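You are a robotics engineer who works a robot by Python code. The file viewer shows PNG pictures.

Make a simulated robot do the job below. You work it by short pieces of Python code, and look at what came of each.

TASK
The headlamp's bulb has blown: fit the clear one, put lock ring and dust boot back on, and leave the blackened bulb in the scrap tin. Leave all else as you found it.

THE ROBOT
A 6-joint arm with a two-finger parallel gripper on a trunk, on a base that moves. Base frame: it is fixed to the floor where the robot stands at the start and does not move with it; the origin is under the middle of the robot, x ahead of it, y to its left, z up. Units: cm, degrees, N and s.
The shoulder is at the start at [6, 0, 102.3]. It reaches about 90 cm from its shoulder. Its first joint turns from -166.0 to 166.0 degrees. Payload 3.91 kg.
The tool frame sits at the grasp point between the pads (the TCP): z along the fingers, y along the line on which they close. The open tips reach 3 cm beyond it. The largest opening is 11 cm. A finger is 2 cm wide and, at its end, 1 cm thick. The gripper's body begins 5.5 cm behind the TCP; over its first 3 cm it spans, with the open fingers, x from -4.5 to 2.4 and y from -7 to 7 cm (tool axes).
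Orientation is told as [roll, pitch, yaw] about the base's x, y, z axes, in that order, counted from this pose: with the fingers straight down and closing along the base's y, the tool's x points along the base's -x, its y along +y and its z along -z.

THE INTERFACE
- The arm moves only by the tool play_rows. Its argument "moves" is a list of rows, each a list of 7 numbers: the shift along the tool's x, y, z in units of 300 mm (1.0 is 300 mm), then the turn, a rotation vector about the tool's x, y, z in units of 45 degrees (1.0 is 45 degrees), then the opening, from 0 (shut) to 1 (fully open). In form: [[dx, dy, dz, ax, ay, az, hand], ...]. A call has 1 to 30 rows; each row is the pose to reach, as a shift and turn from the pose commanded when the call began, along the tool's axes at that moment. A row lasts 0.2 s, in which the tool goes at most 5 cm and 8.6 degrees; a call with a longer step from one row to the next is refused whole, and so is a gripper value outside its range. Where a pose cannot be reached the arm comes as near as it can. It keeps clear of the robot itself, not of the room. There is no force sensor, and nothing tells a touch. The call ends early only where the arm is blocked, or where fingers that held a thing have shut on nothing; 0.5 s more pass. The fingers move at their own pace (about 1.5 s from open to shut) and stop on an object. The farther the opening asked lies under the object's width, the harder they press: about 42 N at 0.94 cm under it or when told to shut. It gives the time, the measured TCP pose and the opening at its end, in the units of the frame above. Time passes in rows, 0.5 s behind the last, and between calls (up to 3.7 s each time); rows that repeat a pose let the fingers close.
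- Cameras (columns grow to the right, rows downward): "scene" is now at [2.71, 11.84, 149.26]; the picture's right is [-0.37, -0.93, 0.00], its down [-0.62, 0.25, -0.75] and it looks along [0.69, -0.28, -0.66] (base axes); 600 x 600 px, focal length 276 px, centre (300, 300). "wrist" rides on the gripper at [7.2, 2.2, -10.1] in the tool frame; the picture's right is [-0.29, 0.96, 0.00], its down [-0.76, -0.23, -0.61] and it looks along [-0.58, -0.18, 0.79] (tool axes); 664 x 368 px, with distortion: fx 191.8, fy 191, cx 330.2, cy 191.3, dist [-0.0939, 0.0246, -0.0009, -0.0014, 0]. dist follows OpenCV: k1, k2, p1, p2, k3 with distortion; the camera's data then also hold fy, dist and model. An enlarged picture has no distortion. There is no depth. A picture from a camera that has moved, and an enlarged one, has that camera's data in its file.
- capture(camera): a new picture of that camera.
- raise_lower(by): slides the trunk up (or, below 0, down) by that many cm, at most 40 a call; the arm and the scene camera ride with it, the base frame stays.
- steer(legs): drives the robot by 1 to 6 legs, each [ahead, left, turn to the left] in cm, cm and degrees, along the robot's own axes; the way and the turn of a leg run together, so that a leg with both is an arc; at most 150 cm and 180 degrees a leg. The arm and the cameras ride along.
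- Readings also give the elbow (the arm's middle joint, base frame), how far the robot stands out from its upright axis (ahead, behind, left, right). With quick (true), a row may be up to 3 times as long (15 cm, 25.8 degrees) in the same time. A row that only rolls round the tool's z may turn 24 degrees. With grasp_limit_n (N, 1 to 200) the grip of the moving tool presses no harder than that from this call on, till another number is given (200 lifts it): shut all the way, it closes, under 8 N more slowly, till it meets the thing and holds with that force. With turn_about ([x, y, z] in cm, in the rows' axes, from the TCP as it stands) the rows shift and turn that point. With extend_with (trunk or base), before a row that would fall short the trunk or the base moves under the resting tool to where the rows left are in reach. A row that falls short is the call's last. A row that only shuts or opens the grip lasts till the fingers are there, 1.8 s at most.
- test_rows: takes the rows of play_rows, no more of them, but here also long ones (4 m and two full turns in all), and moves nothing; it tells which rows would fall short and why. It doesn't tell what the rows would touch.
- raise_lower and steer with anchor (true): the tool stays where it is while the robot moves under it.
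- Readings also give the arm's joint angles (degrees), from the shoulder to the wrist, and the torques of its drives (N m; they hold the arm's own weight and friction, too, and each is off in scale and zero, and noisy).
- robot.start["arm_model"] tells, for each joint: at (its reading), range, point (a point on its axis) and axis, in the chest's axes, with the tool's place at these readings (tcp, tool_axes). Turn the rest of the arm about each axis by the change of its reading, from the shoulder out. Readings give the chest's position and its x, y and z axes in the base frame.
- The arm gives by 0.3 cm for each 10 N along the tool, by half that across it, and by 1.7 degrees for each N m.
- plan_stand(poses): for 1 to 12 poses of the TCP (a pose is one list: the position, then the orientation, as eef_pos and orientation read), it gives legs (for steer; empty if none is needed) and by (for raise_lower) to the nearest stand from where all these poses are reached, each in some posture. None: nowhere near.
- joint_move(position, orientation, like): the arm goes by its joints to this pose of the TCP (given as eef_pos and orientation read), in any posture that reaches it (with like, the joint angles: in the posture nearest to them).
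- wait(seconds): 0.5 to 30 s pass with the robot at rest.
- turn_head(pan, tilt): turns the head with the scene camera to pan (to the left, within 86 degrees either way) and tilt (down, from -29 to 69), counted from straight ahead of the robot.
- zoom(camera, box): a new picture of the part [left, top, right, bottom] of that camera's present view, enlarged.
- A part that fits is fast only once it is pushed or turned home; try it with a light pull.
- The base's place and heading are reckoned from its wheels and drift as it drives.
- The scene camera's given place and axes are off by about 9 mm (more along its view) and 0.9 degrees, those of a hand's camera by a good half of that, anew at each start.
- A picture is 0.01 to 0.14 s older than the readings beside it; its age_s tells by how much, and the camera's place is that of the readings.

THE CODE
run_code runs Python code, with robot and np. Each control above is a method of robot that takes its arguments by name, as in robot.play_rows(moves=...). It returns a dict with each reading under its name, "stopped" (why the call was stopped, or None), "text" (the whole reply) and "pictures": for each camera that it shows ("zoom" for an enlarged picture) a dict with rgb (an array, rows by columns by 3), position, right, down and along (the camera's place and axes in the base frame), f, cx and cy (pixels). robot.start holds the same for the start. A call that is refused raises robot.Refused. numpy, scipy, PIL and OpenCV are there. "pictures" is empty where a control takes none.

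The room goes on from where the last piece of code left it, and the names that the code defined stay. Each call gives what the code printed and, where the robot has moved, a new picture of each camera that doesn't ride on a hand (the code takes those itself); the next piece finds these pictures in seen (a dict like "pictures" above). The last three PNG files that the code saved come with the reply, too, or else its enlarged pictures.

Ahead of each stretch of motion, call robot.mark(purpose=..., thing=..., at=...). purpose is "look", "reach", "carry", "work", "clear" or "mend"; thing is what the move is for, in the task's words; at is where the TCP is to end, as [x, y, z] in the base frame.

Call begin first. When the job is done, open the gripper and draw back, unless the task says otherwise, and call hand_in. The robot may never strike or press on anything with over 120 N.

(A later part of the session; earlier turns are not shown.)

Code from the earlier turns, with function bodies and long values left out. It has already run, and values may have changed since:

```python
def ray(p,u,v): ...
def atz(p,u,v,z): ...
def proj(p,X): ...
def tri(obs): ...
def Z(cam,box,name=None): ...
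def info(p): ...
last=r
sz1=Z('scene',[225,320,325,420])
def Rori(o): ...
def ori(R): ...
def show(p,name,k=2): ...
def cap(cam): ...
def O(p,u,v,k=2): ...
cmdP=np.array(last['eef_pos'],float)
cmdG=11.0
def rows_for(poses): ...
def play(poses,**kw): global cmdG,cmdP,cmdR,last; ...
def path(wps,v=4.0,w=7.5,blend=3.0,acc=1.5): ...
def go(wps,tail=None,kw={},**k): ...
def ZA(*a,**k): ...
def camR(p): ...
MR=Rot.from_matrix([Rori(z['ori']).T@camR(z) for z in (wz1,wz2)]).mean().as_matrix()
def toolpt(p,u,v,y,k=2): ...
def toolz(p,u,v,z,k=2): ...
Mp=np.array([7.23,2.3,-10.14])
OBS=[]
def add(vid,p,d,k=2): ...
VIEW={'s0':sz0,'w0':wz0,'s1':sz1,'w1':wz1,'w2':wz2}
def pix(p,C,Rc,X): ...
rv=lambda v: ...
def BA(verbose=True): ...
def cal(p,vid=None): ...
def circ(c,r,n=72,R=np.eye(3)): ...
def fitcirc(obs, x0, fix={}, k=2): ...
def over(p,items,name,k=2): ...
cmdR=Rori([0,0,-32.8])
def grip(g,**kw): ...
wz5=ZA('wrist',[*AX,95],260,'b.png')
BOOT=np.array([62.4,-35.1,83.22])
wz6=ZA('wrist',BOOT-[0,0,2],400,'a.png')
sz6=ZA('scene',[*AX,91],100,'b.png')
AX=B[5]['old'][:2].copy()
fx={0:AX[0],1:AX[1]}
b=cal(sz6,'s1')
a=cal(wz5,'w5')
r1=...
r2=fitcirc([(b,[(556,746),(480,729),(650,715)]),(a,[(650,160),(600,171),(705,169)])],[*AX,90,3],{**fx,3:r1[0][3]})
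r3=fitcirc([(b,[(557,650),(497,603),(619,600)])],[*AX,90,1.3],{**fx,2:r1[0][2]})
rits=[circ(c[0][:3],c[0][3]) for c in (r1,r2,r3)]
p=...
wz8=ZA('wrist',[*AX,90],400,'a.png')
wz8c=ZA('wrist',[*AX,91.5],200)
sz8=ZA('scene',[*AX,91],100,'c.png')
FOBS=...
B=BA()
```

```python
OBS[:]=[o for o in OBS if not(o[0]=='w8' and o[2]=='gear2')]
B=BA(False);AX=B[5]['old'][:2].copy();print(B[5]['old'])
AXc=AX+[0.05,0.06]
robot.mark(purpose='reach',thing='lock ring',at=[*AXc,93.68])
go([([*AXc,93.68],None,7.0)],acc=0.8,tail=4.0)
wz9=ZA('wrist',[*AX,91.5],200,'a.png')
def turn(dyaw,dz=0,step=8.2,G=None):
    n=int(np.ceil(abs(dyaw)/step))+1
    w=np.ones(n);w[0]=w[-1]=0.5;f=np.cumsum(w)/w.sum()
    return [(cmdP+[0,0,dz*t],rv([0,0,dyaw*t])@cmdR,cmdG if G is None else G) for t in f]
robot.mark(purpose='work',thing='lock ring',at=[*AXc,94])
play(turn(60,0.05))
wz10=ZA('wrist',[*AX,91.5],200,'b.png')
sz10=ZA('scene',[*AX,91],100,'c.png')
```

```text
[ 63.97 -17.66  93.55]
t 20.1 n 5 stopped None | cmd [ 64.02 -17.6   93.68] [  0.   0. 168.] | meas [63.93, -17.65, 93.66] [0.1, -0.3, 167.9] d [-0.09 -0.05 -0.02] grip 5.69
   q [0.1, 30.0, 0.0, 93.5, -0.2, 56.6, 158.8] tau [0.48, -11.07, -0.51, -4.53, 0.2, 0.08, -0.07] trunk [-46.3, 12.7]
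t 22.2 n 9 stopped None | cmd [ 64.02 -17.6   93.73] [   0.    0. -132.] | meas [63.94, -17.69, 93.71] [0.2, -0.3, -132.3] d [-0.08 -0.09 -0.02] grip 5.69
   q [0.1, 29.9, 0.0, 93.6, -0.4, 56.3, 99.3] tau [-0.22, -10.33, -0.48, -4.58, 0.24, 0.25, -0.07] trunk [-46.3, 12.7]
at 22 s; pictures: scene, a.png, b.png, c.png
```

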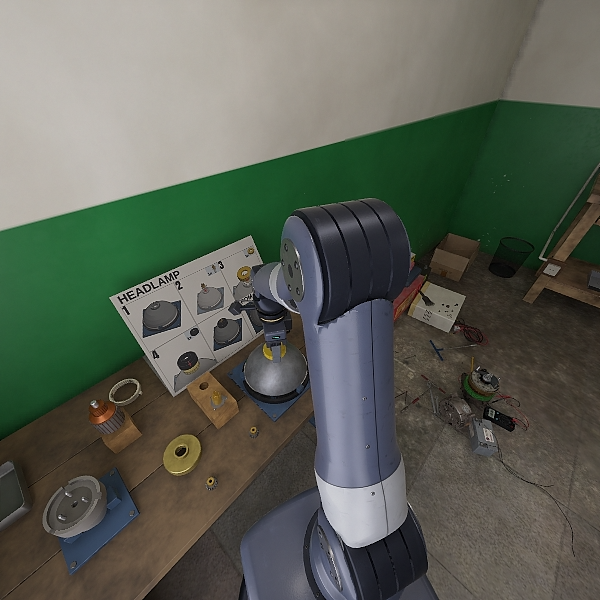

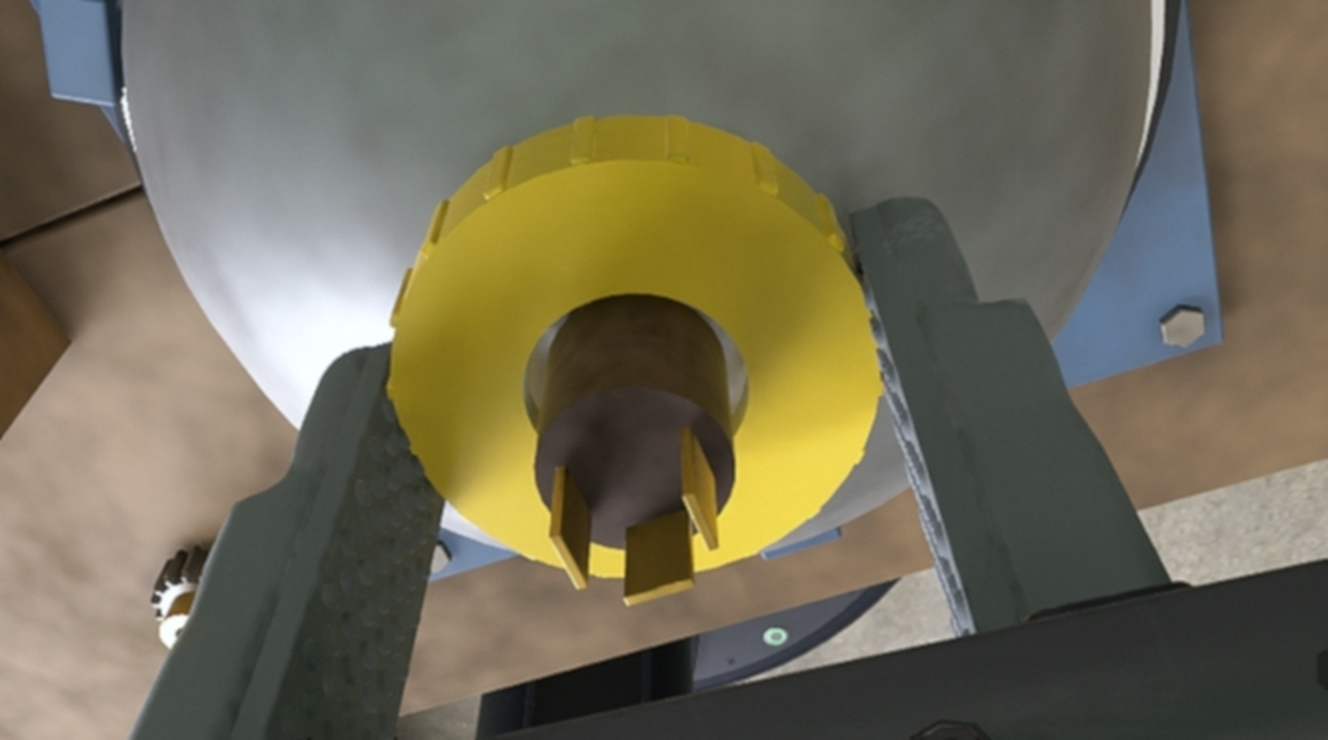

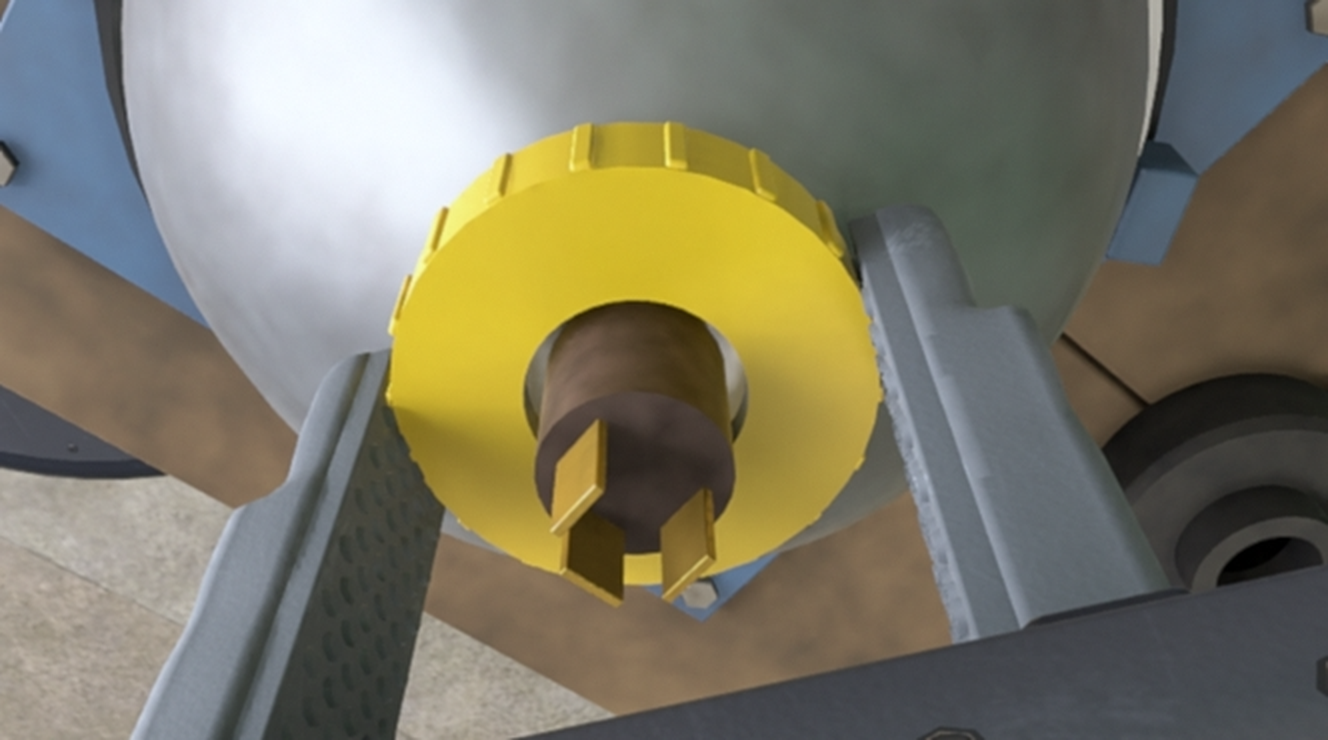

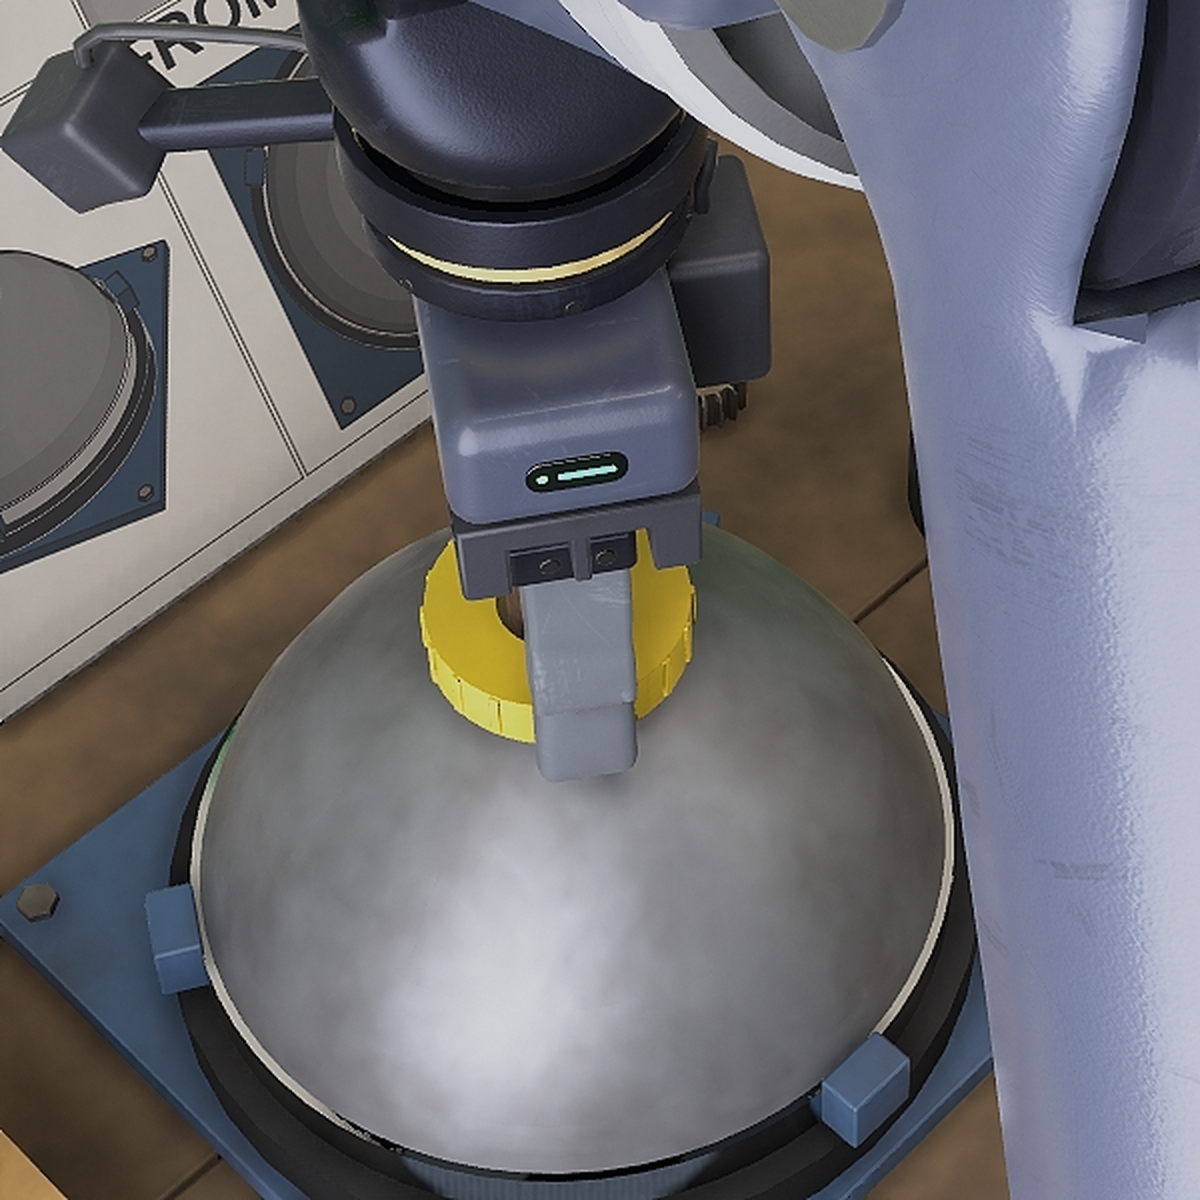

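```python
def ZW(name=None,box=(222,117,422,228)):
    z=Z('wrist',box);z['eef']=np.array(last['eef_pos']);z['ori']=np.array(last['orientation']);z['cmdP']=cmdP.copy();z['cmdR']=cmdR.copy();z['grip']=last['grip_width']
    if name: show(z,name)
    return z
def tcam(p):
    q=dict(p);q['position']=Mp+B[0][:3];q['right'],q['down'],q['along']=(MR@rv(B[0][3:])).T;return q
play(turn(130,0.17))
wz11=ZW('b.png')
sz11=ZA('scene',[*AX,91],100,'c.png')
print([ (z['f'],z['cx'],z['cy']) for z in (wz9,wz10,wz11)])
```

```text
t 25.8 n 17 stopped None | cmd [ 64.02 -17.6   93.9 ] [ 0.  0. -2.] | meas [64.03, -17.75, 93.92] [0.1, -0.1, -2.3] d [ 0.01 -0.15  0.02] grip 5.69
   q [0.3, 29.9, 0.0, 93.4, 0.3, 56.7, -31.5] tau [0.96, -10.64, -0.48, -3.41, -0.14, 0.33, -0.1] trunk [-46.3, 12.7]
[(612.9, 328.2, 254.8), (612.6, 328.1, 258.2), (613.5, 359.4, 248.2)]
at 26 s; pictures: scene, b.png, c.png
```

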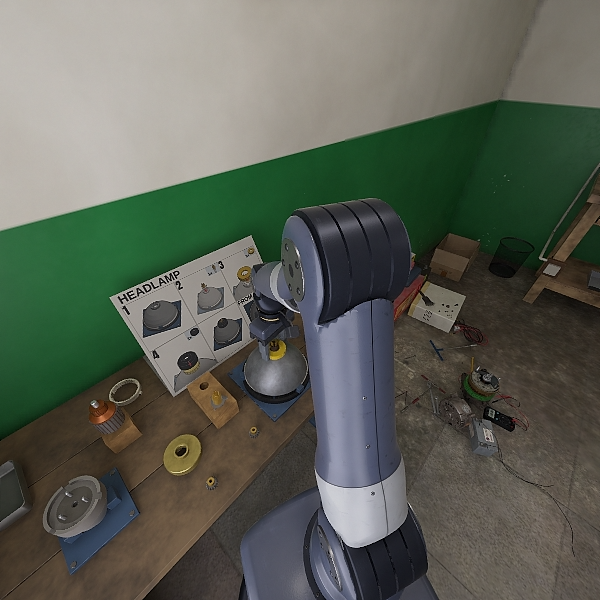

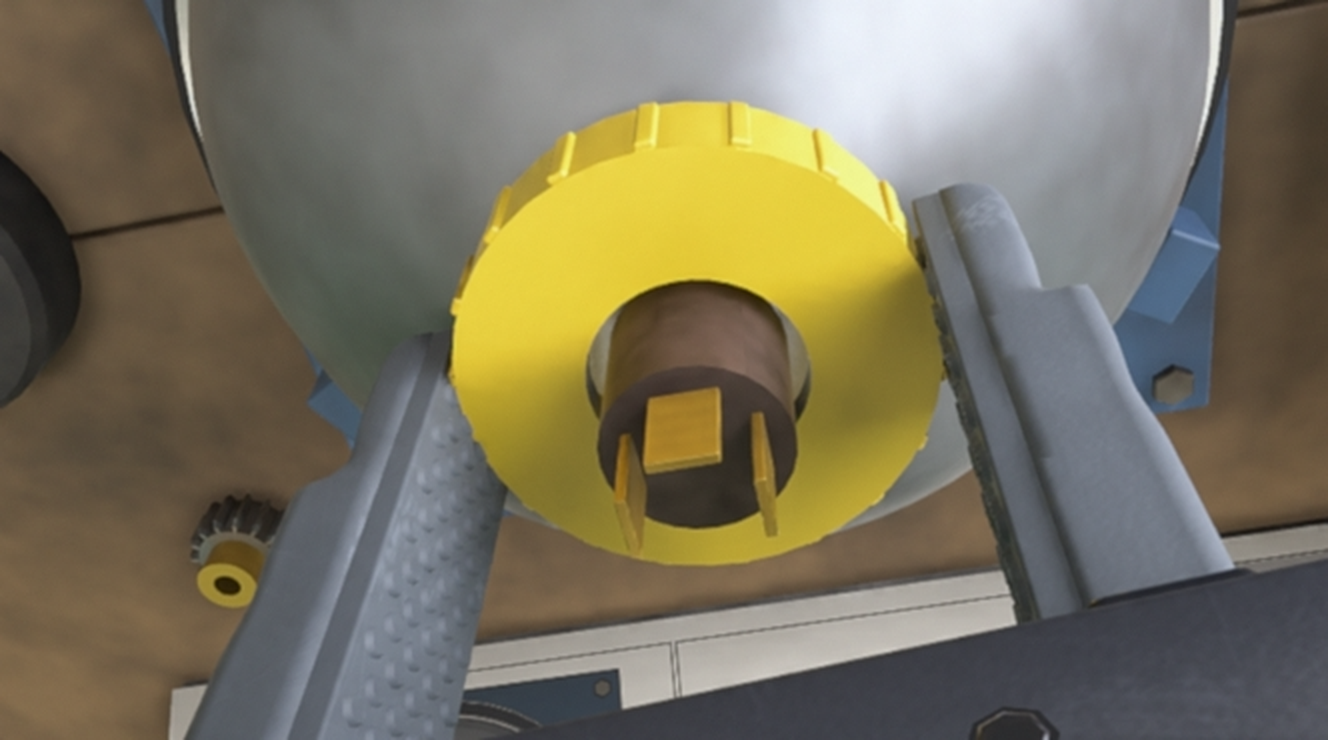

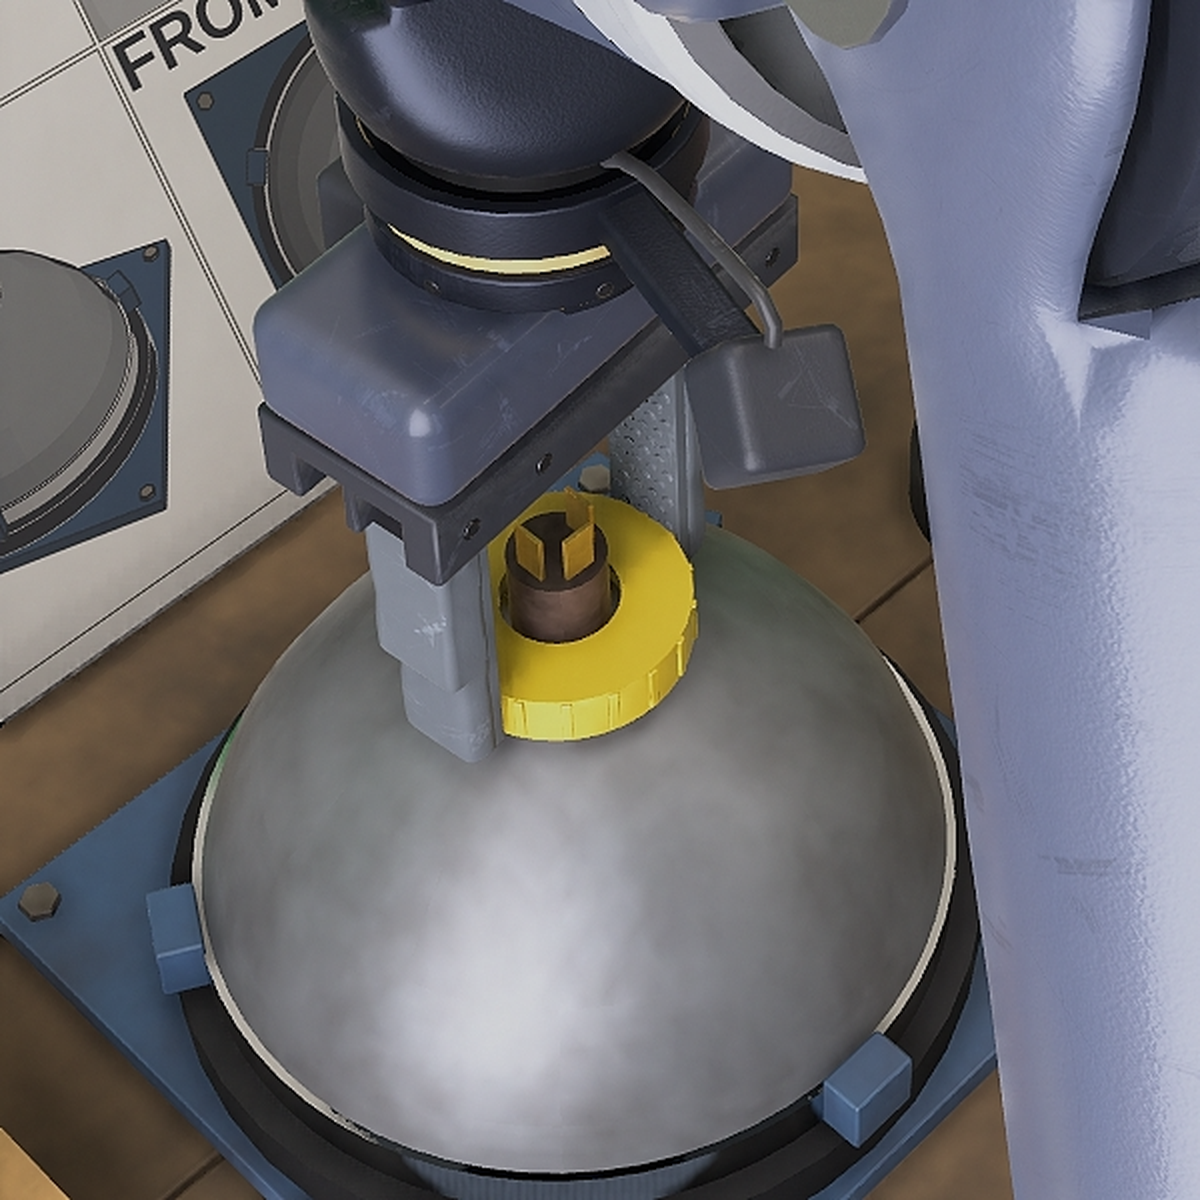

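```python
play(turn(132,0.33))
wz12=ZW('b.png')
sz12=ZA('scene',[*AX,91],100,'c.png')
```

```text
t 29.8 n 18 stopped None | cmd [ 64.02 -17.6   94.23] [  0.   0. 130.] | meas [63.98, -17.54, 93.97] [0.3, -0.3, 129.8] d [-0.04  0.06 -0.26] grip 5.69
   q [0.1, 29.8, 0.0, 93.3, -0.3, 57.1, -163.0] tau [0.24, -13.26, -0.63, -7.17, 0.07, -0.3, -0.09] trunk [-46.3, 12.7]
at 30 s; pictures: scene, b.png, c.png
```

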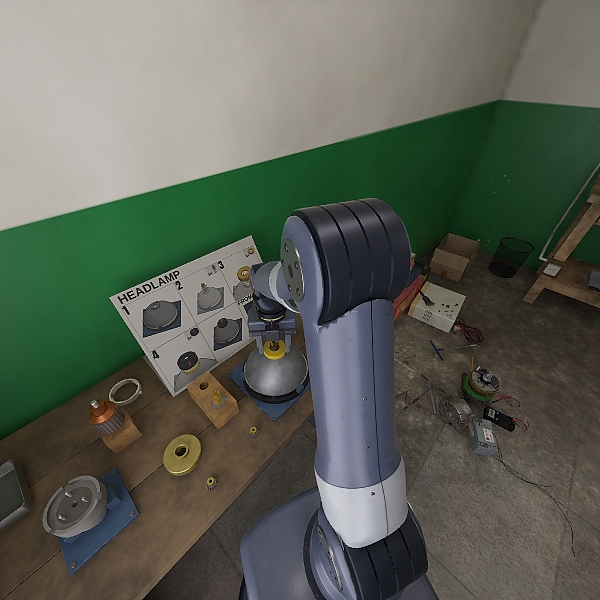

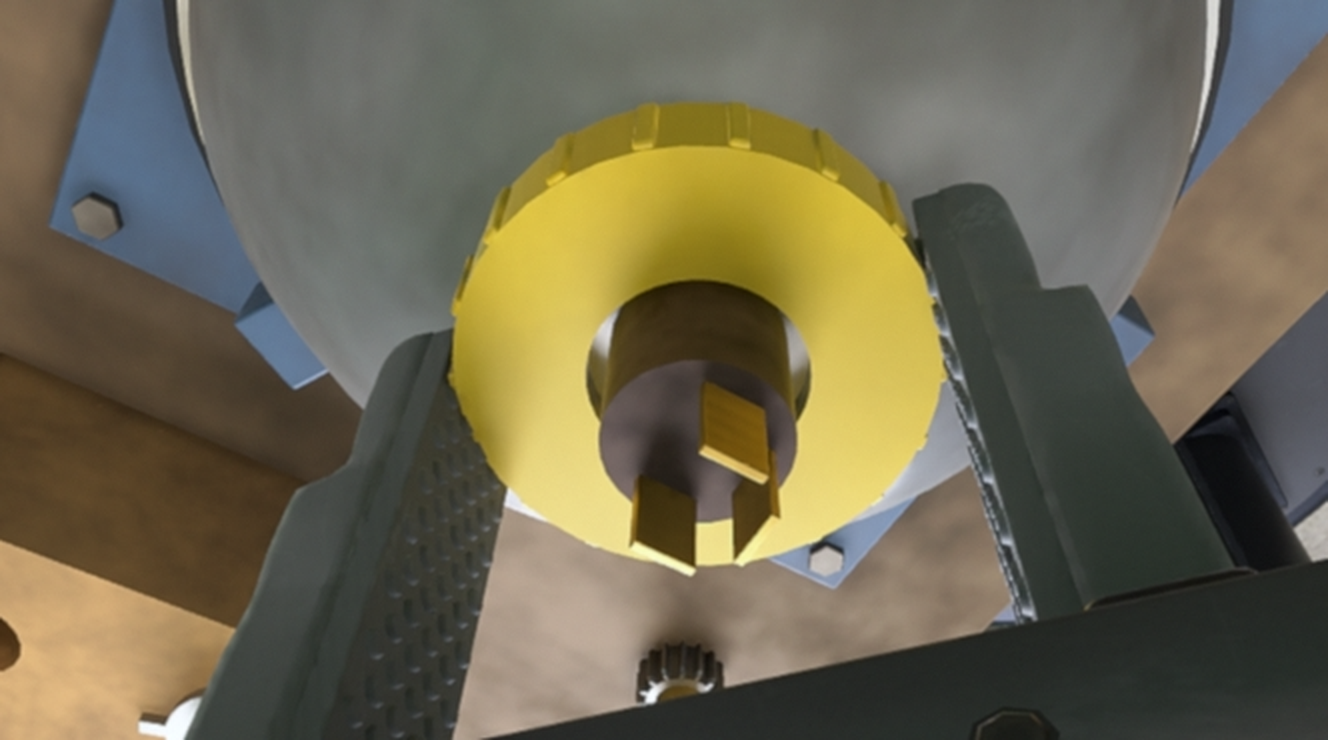

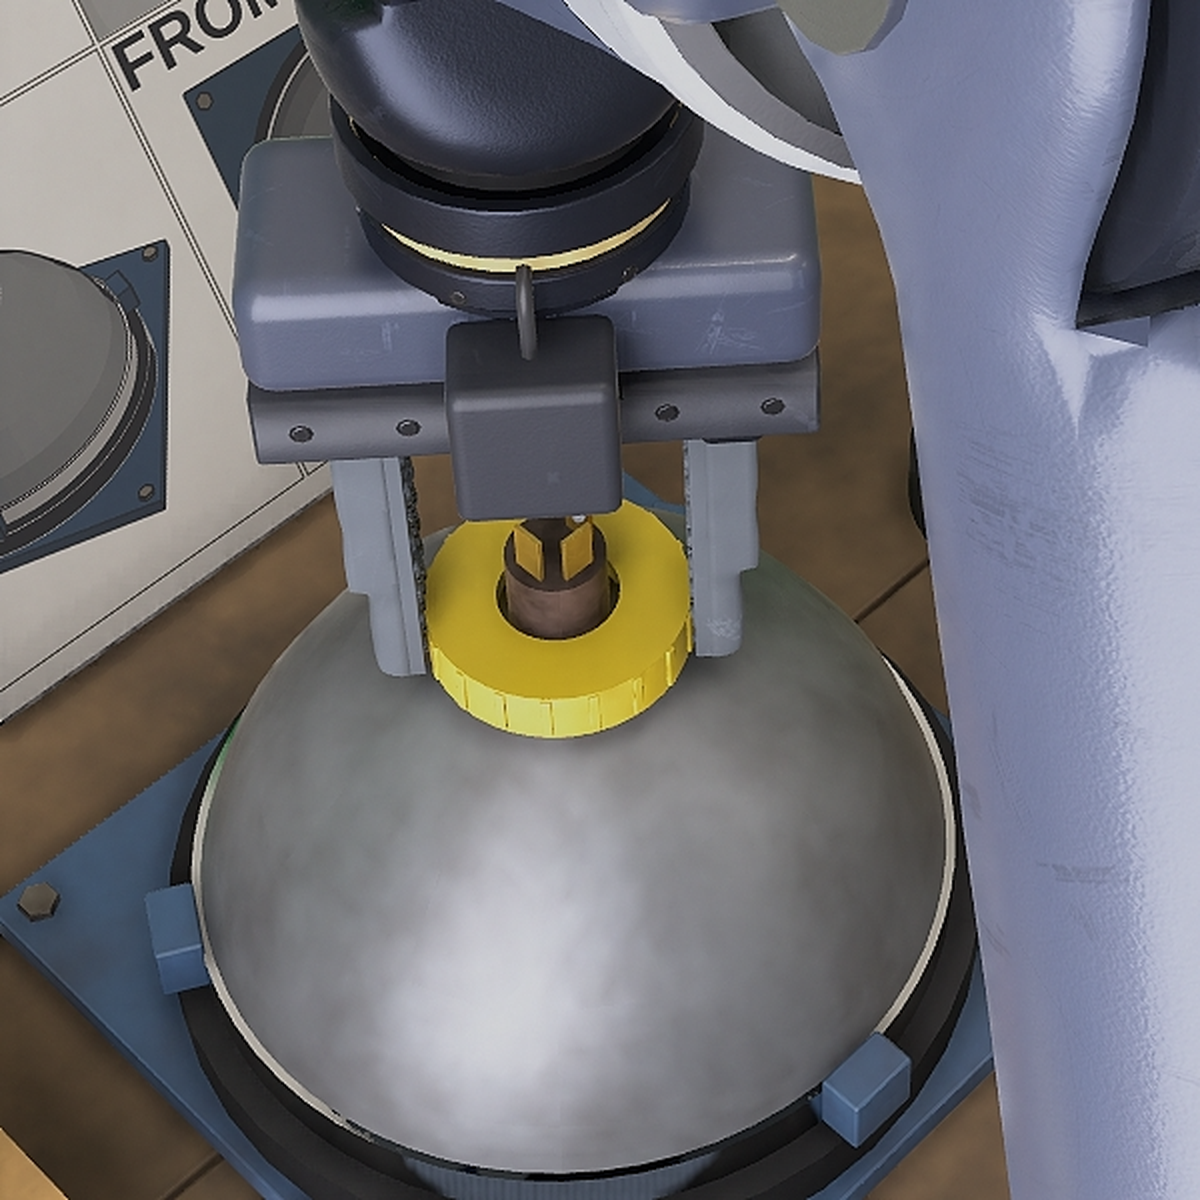

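```python
robot.mark(purpose='work',thing='lock ring',at=[*AXc,94.4])
P=np.array([*AXc,93.95])
p=[(P,cmdR,cmdG),(P,cmdR,7.2)]
p+=[(P,R,7.2) for _,R,_ in turn(-320,step=22)]
p+=[(P,p[-1][1],4.0)]
play(p)
wz13=ZW('a.png')
P=cmdP+[0,0,0.32]
p=[(P,rv([0,0,6])@cmdR,4.0)]+[(P,rv([0,0,a])@cmdR,4.0) for a in (18,34,50,66,82,98,110,116)]
play(p)
wz14=ZW('b.png')
sz14=ZA('scene',[*AX,91],100,'c.png')
```

```text
t 34.6 n 19 stopped None | cmd [ 64.02 -17.6   93.95] [  0.   0. 170.] | meas [64.0, -17.74, 94.09] [-0.2, -0.1, 169.7] d [-0.02 -0.14  0.14] grip 5.63
   q [0.3, 29.8, 0.0, 93.3, 0.2, 57.0, 156.6] tau [0.52, -10.92, -0.52, -4.67, -0.03, 0.01, -0.08] trunk [-46.3, 12.7]
t 36.8 n 9 stopped None | cmd [ 64.02 -17.6   94.27] [  0.   0. -74.] | meas [63.88, -17.76, 94.03] [0.0, -0.2, -74.3] d [-0.14 -0.16 -0.24] grip 5.63
   q [0.1, 29.6, 0.0, 93.4, -0.1, 57.0, 41.0] tau [0.48, -13.16, -0.56, -7.26, 0.12, -0.3, -0.12] trunk [-46.3, 12.7]
at 37 s; pictures: scene, a.png, b.png, c.png
```

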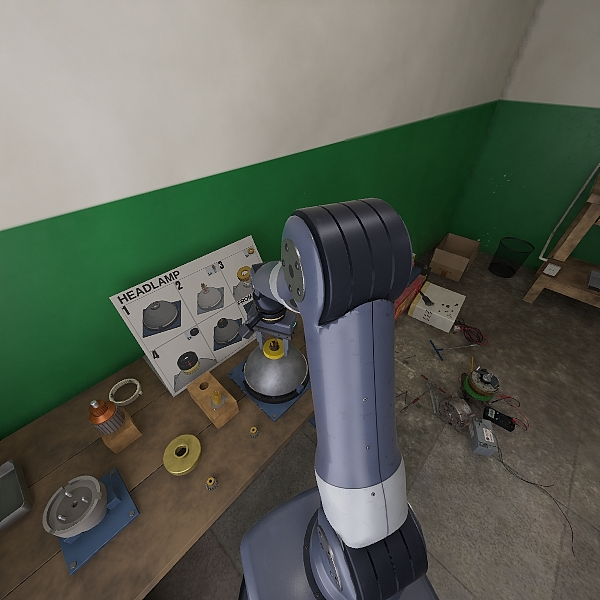

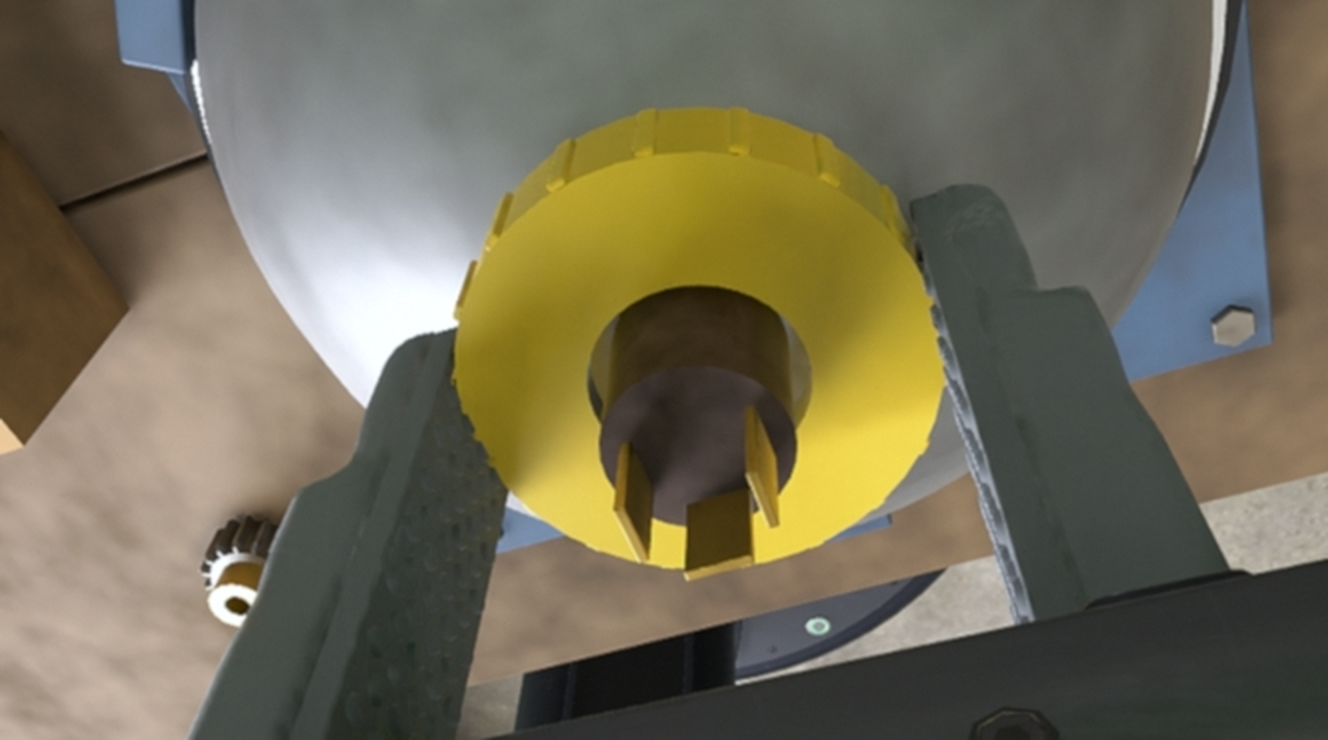

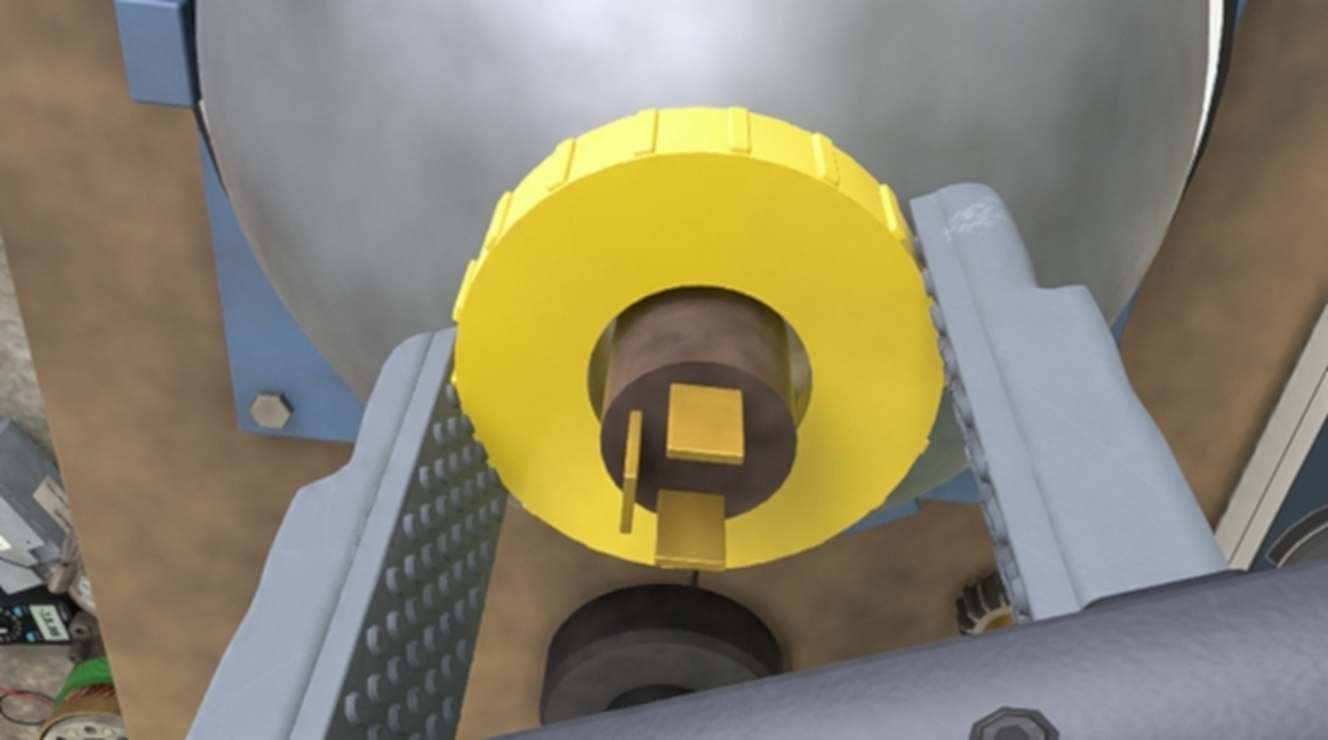

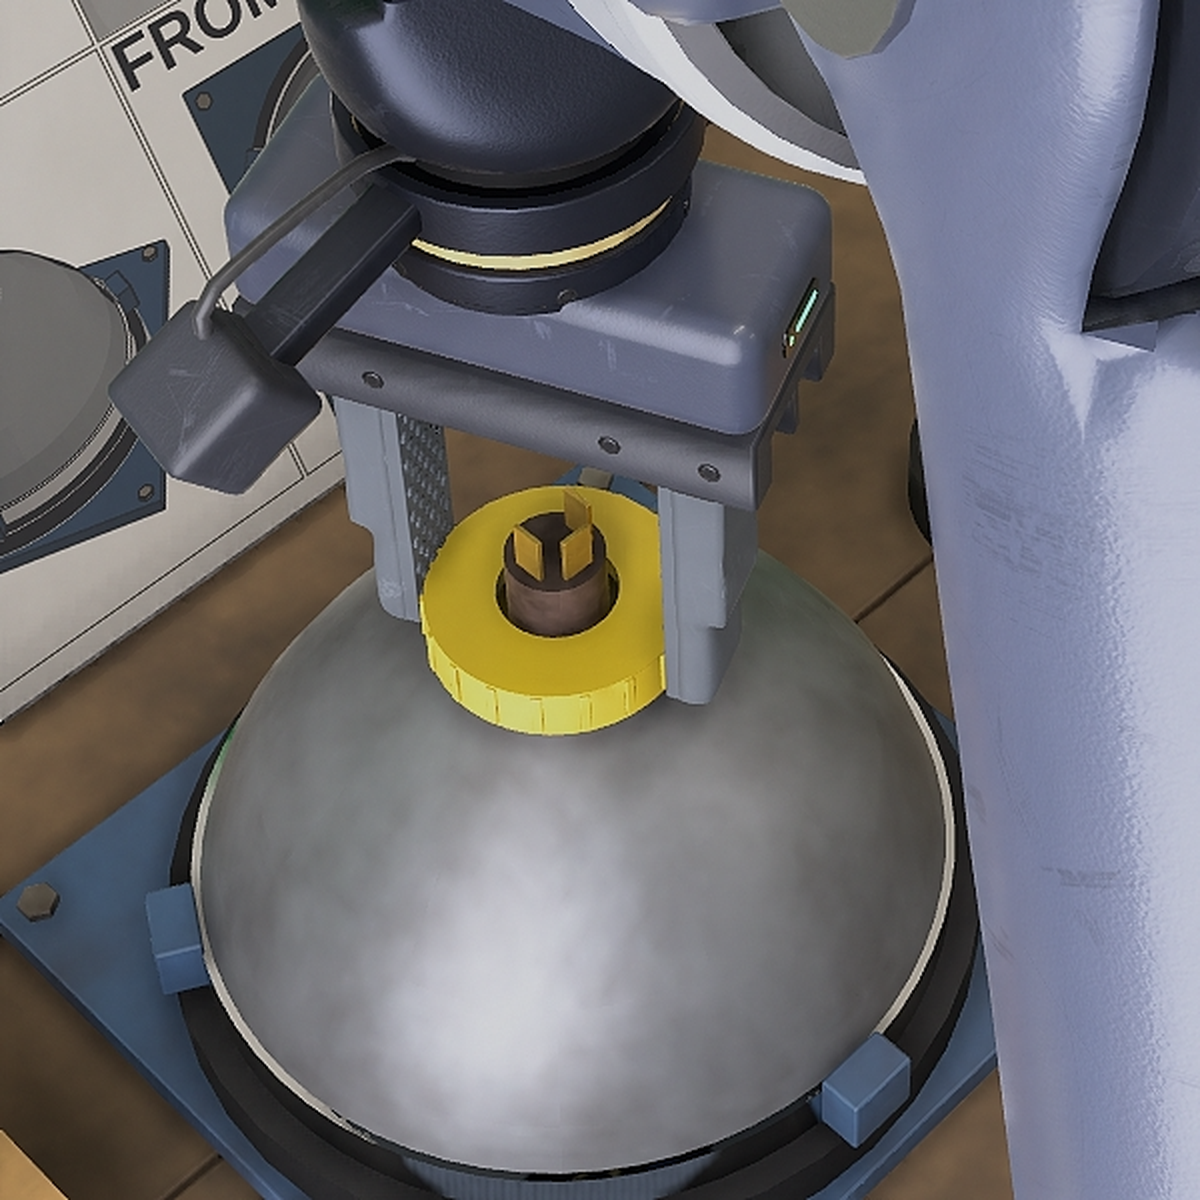

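```python
P=cmdP+[0,0,0.1]
p=[(P,rv([0,0,a])@cmdR,4.0) for a in (6,18,34,50,66,82,98,112,120)]
play(p)
wz15=ZW('b.png')
sz15=ZA('scene',[*AX,91],100)
```

```text
t 39.0 n 9 stopped None | cmd [ 64.02 -17.6   94.37] [ 0.  0. 46.] | meas [64.06, -17.76, 94.51] [0.1, 0.2, 46.0] d [ 0.04 -0.16  0.14] grip 5.63
   q [0.2, 29.5, 0.0, 92.8, -0.1, 57.7, -79.4] tau [0.7, -10.97, -0.5, -4.45, -0.12, 0.09, -0.02] trunk [-46.3, 12.7]
at 39 s; pictures: scene, b.png
```

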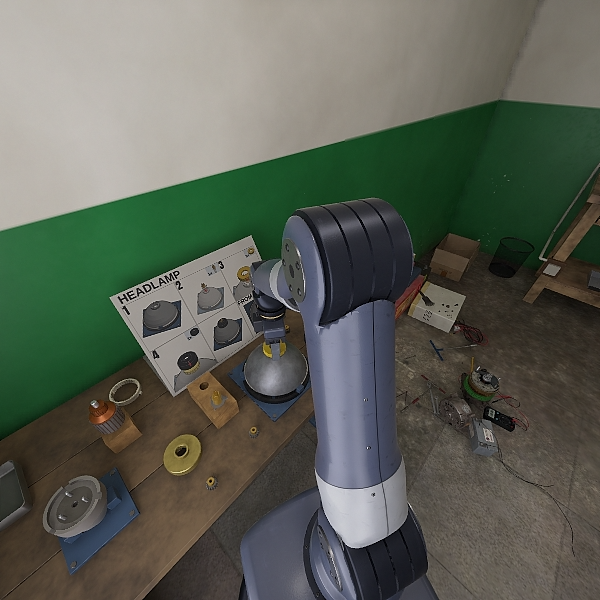

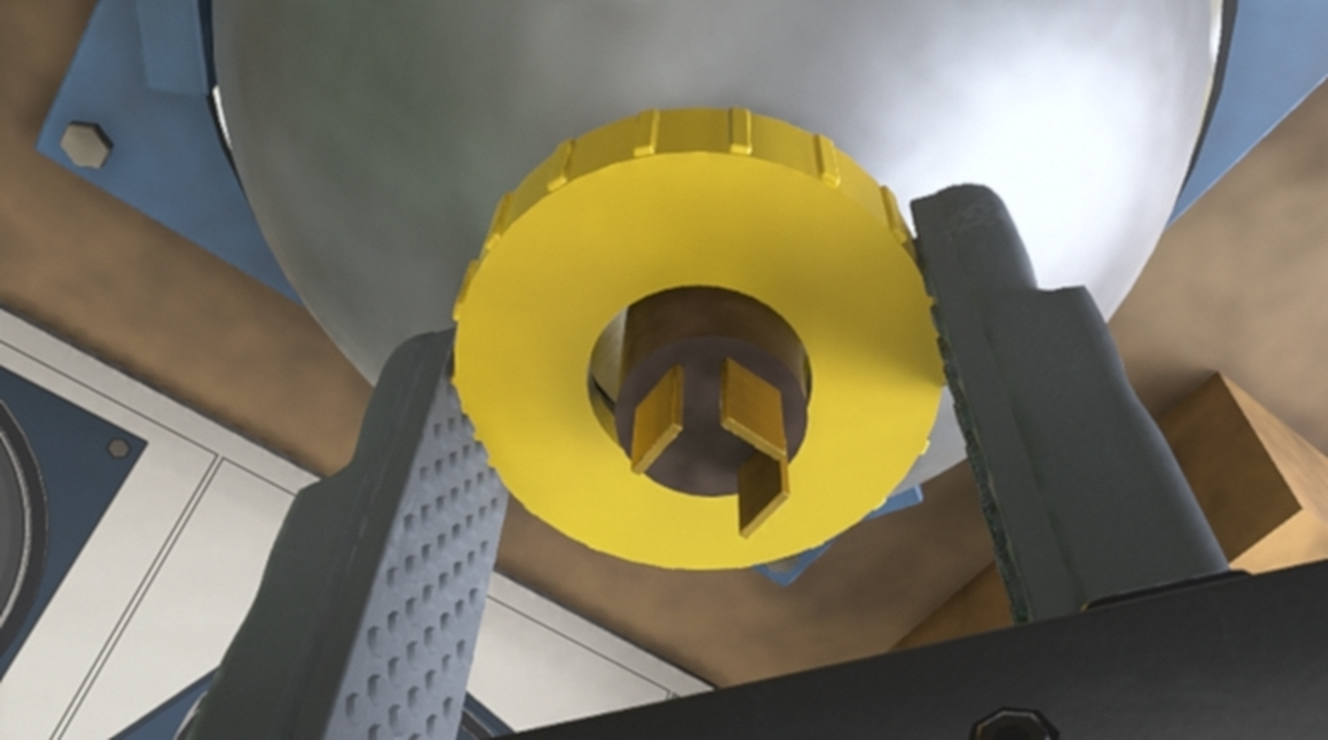

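```python
RING=np.array([52.9,-33.4,83.13])
robot.mark(purpose='carry',thing='lock ring',at=RING.tolist())
go([([63.98,-17.55,99.3],None,None)],v=1.2,acc=0.35)
wz16=ZW('b.png')
sz16=ZA('scene',[*AX,91],100,'c.png')
```

```text
t 40.9 n 8 stopped None | cmd [ 63.98 -17.55  99.3 ] [ 0.  0. 46.] | meas [64.03, -17.64, 99.32] [0.2, 0.1, 45.9] d [ 0.05 -0.09  0.02] grip 5.63
   q [0.2, 25.1, 0.0, 89.5, -0.1, 65.5, -79.3] tau [0.9, -10.24, -0.44, -5.48, -0.07, 0.04, -0.08] trunk [-46.3, 12.7]
at 41 s; pictures: scene, b.png, c.png
```

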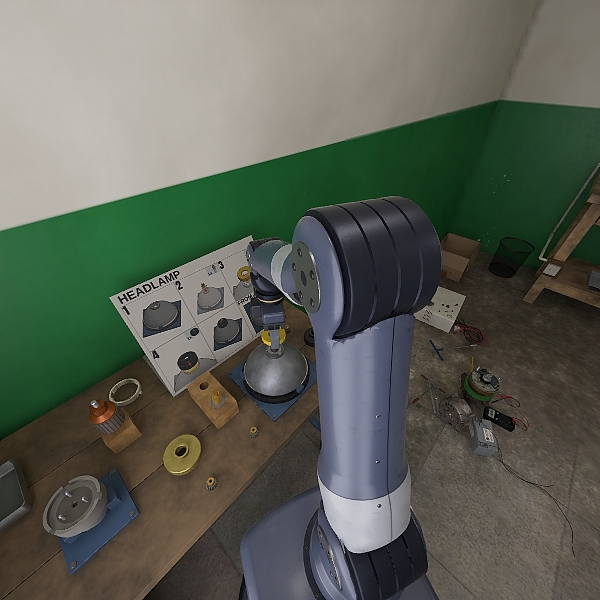

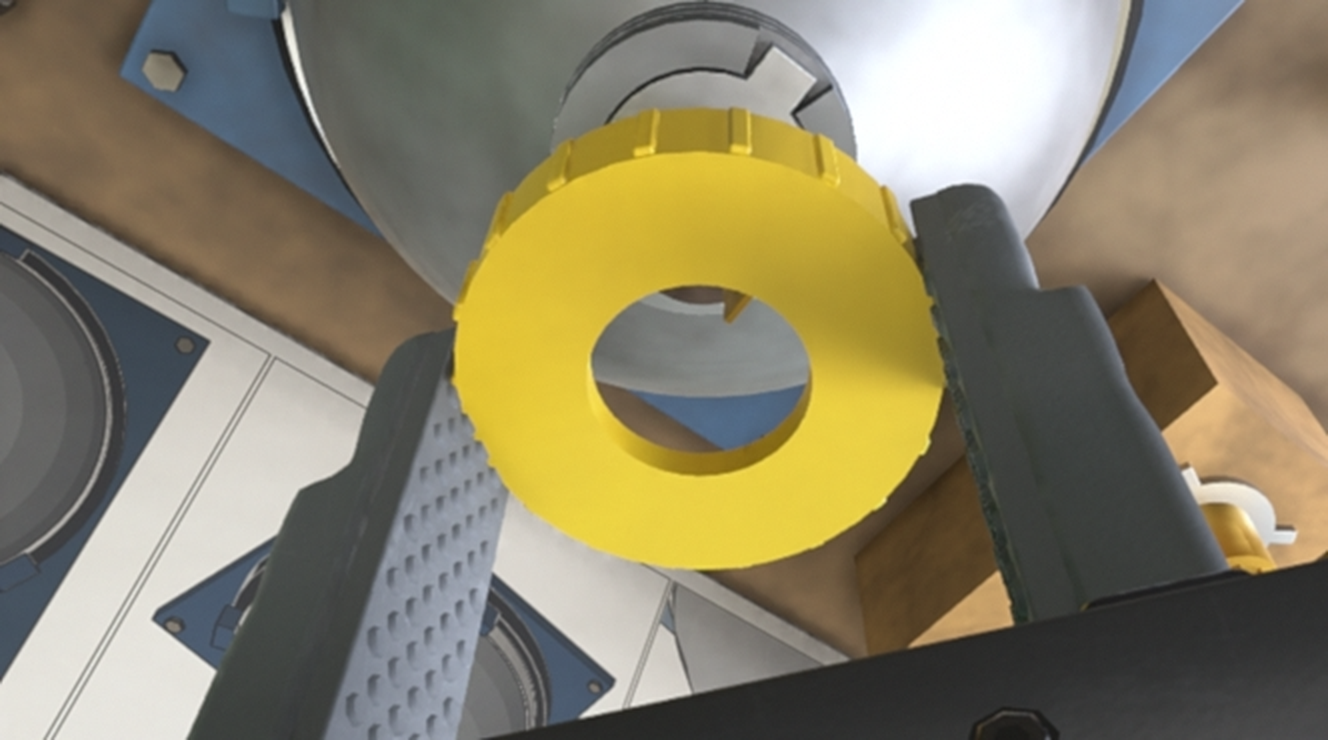

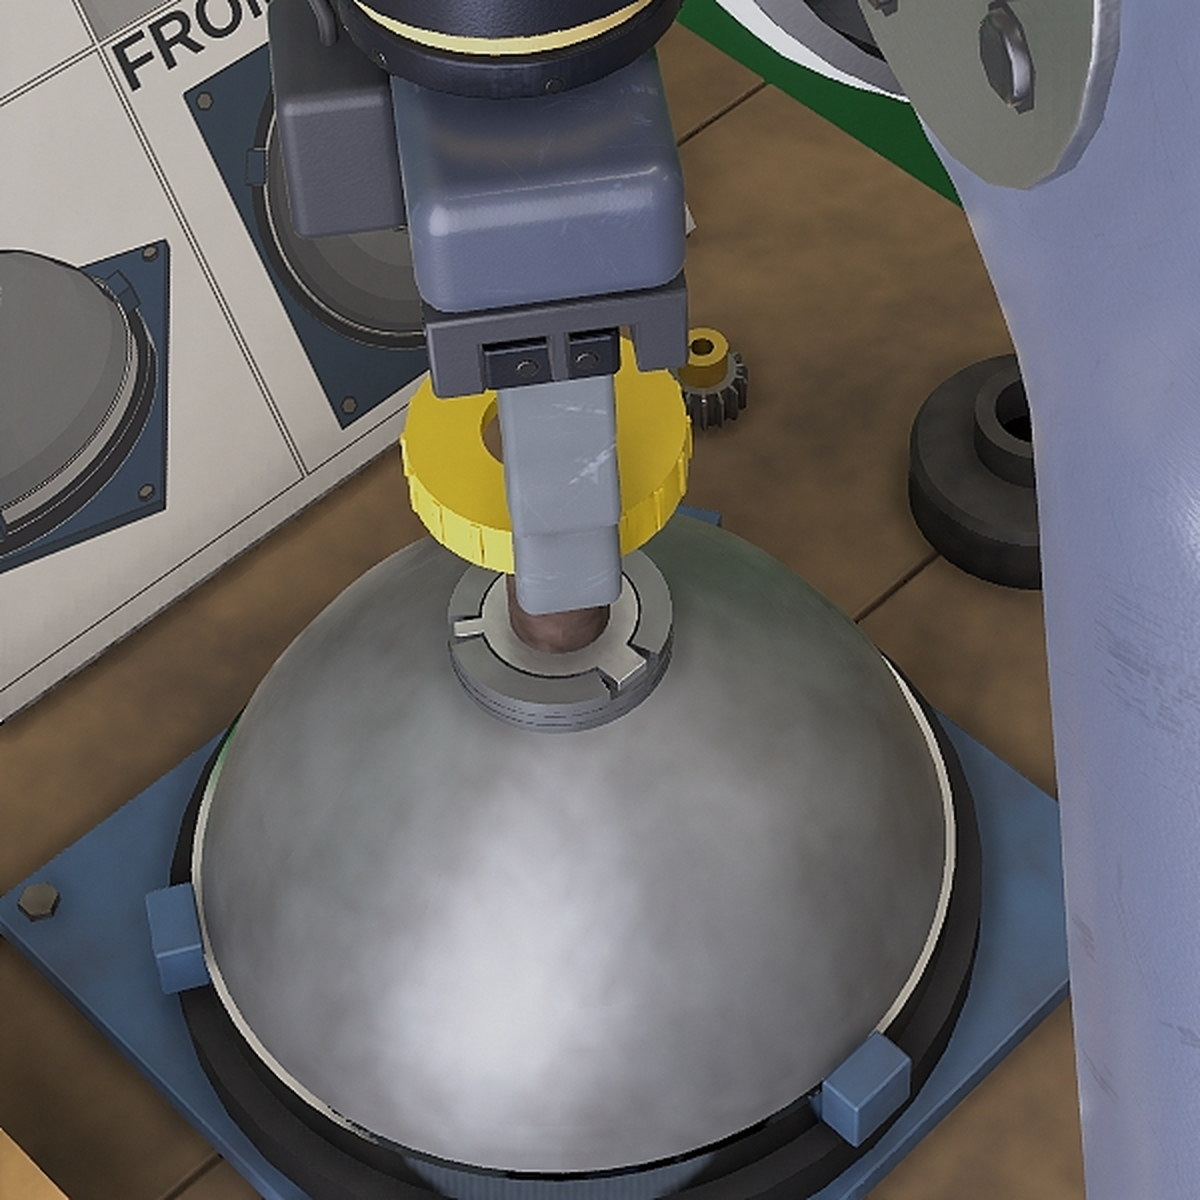

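```python
go([([*RING[:2],99.3],None,None),(RING,None,None)],blend=7,acc=1.0)
wz17=ZW('a.png')
robot.mark(purpose='clear',thing='lock ring',at=[*RING[:2],88])
grip(7.2)
wz18=ZW('b.png')
sz18=ZA('scene',[*AX,91],100)
show(sz18['rgb'][200:420,170:390],'c.png',5)
```

```text
t 43.8 n 13 stopped None | cmd [ 52.9  -33.4   83.13] [ 0.  0. 46.] | meas [52.86, -33.63, 83.24] [0.2, 0.1, 45.9] d [-0.04 -0.23  0.11] grip 5.63
   q [25.2, 46.0, 0.0, 89.3, -0.1, 44.8, -104.2] tau [0.59, -13.91, -0.46, -3.93, -0.08, 0.0, -0.04] trunk [-46.3, 12.7]
t 44.6 n 1 stopped None | cmd [ 52.9  -33.4   83.13] [ 0.  0. 46.] | meas [52.89, -33.61, 83.28] [0.2, 0.1, 45.9] d [-0.01 -0.21  0.15] grip 7.24
   q [25.1, 46.0, 0.0, 89.2, -0.1, 44.9, -104.1] tau [0.71, -13.5, -0.46, -3.88, -0.08, 0.02, -0.05] trunk [-46.3, 12.7]
at 45 s; pictures: scene, a.png, b.png, c.png
```

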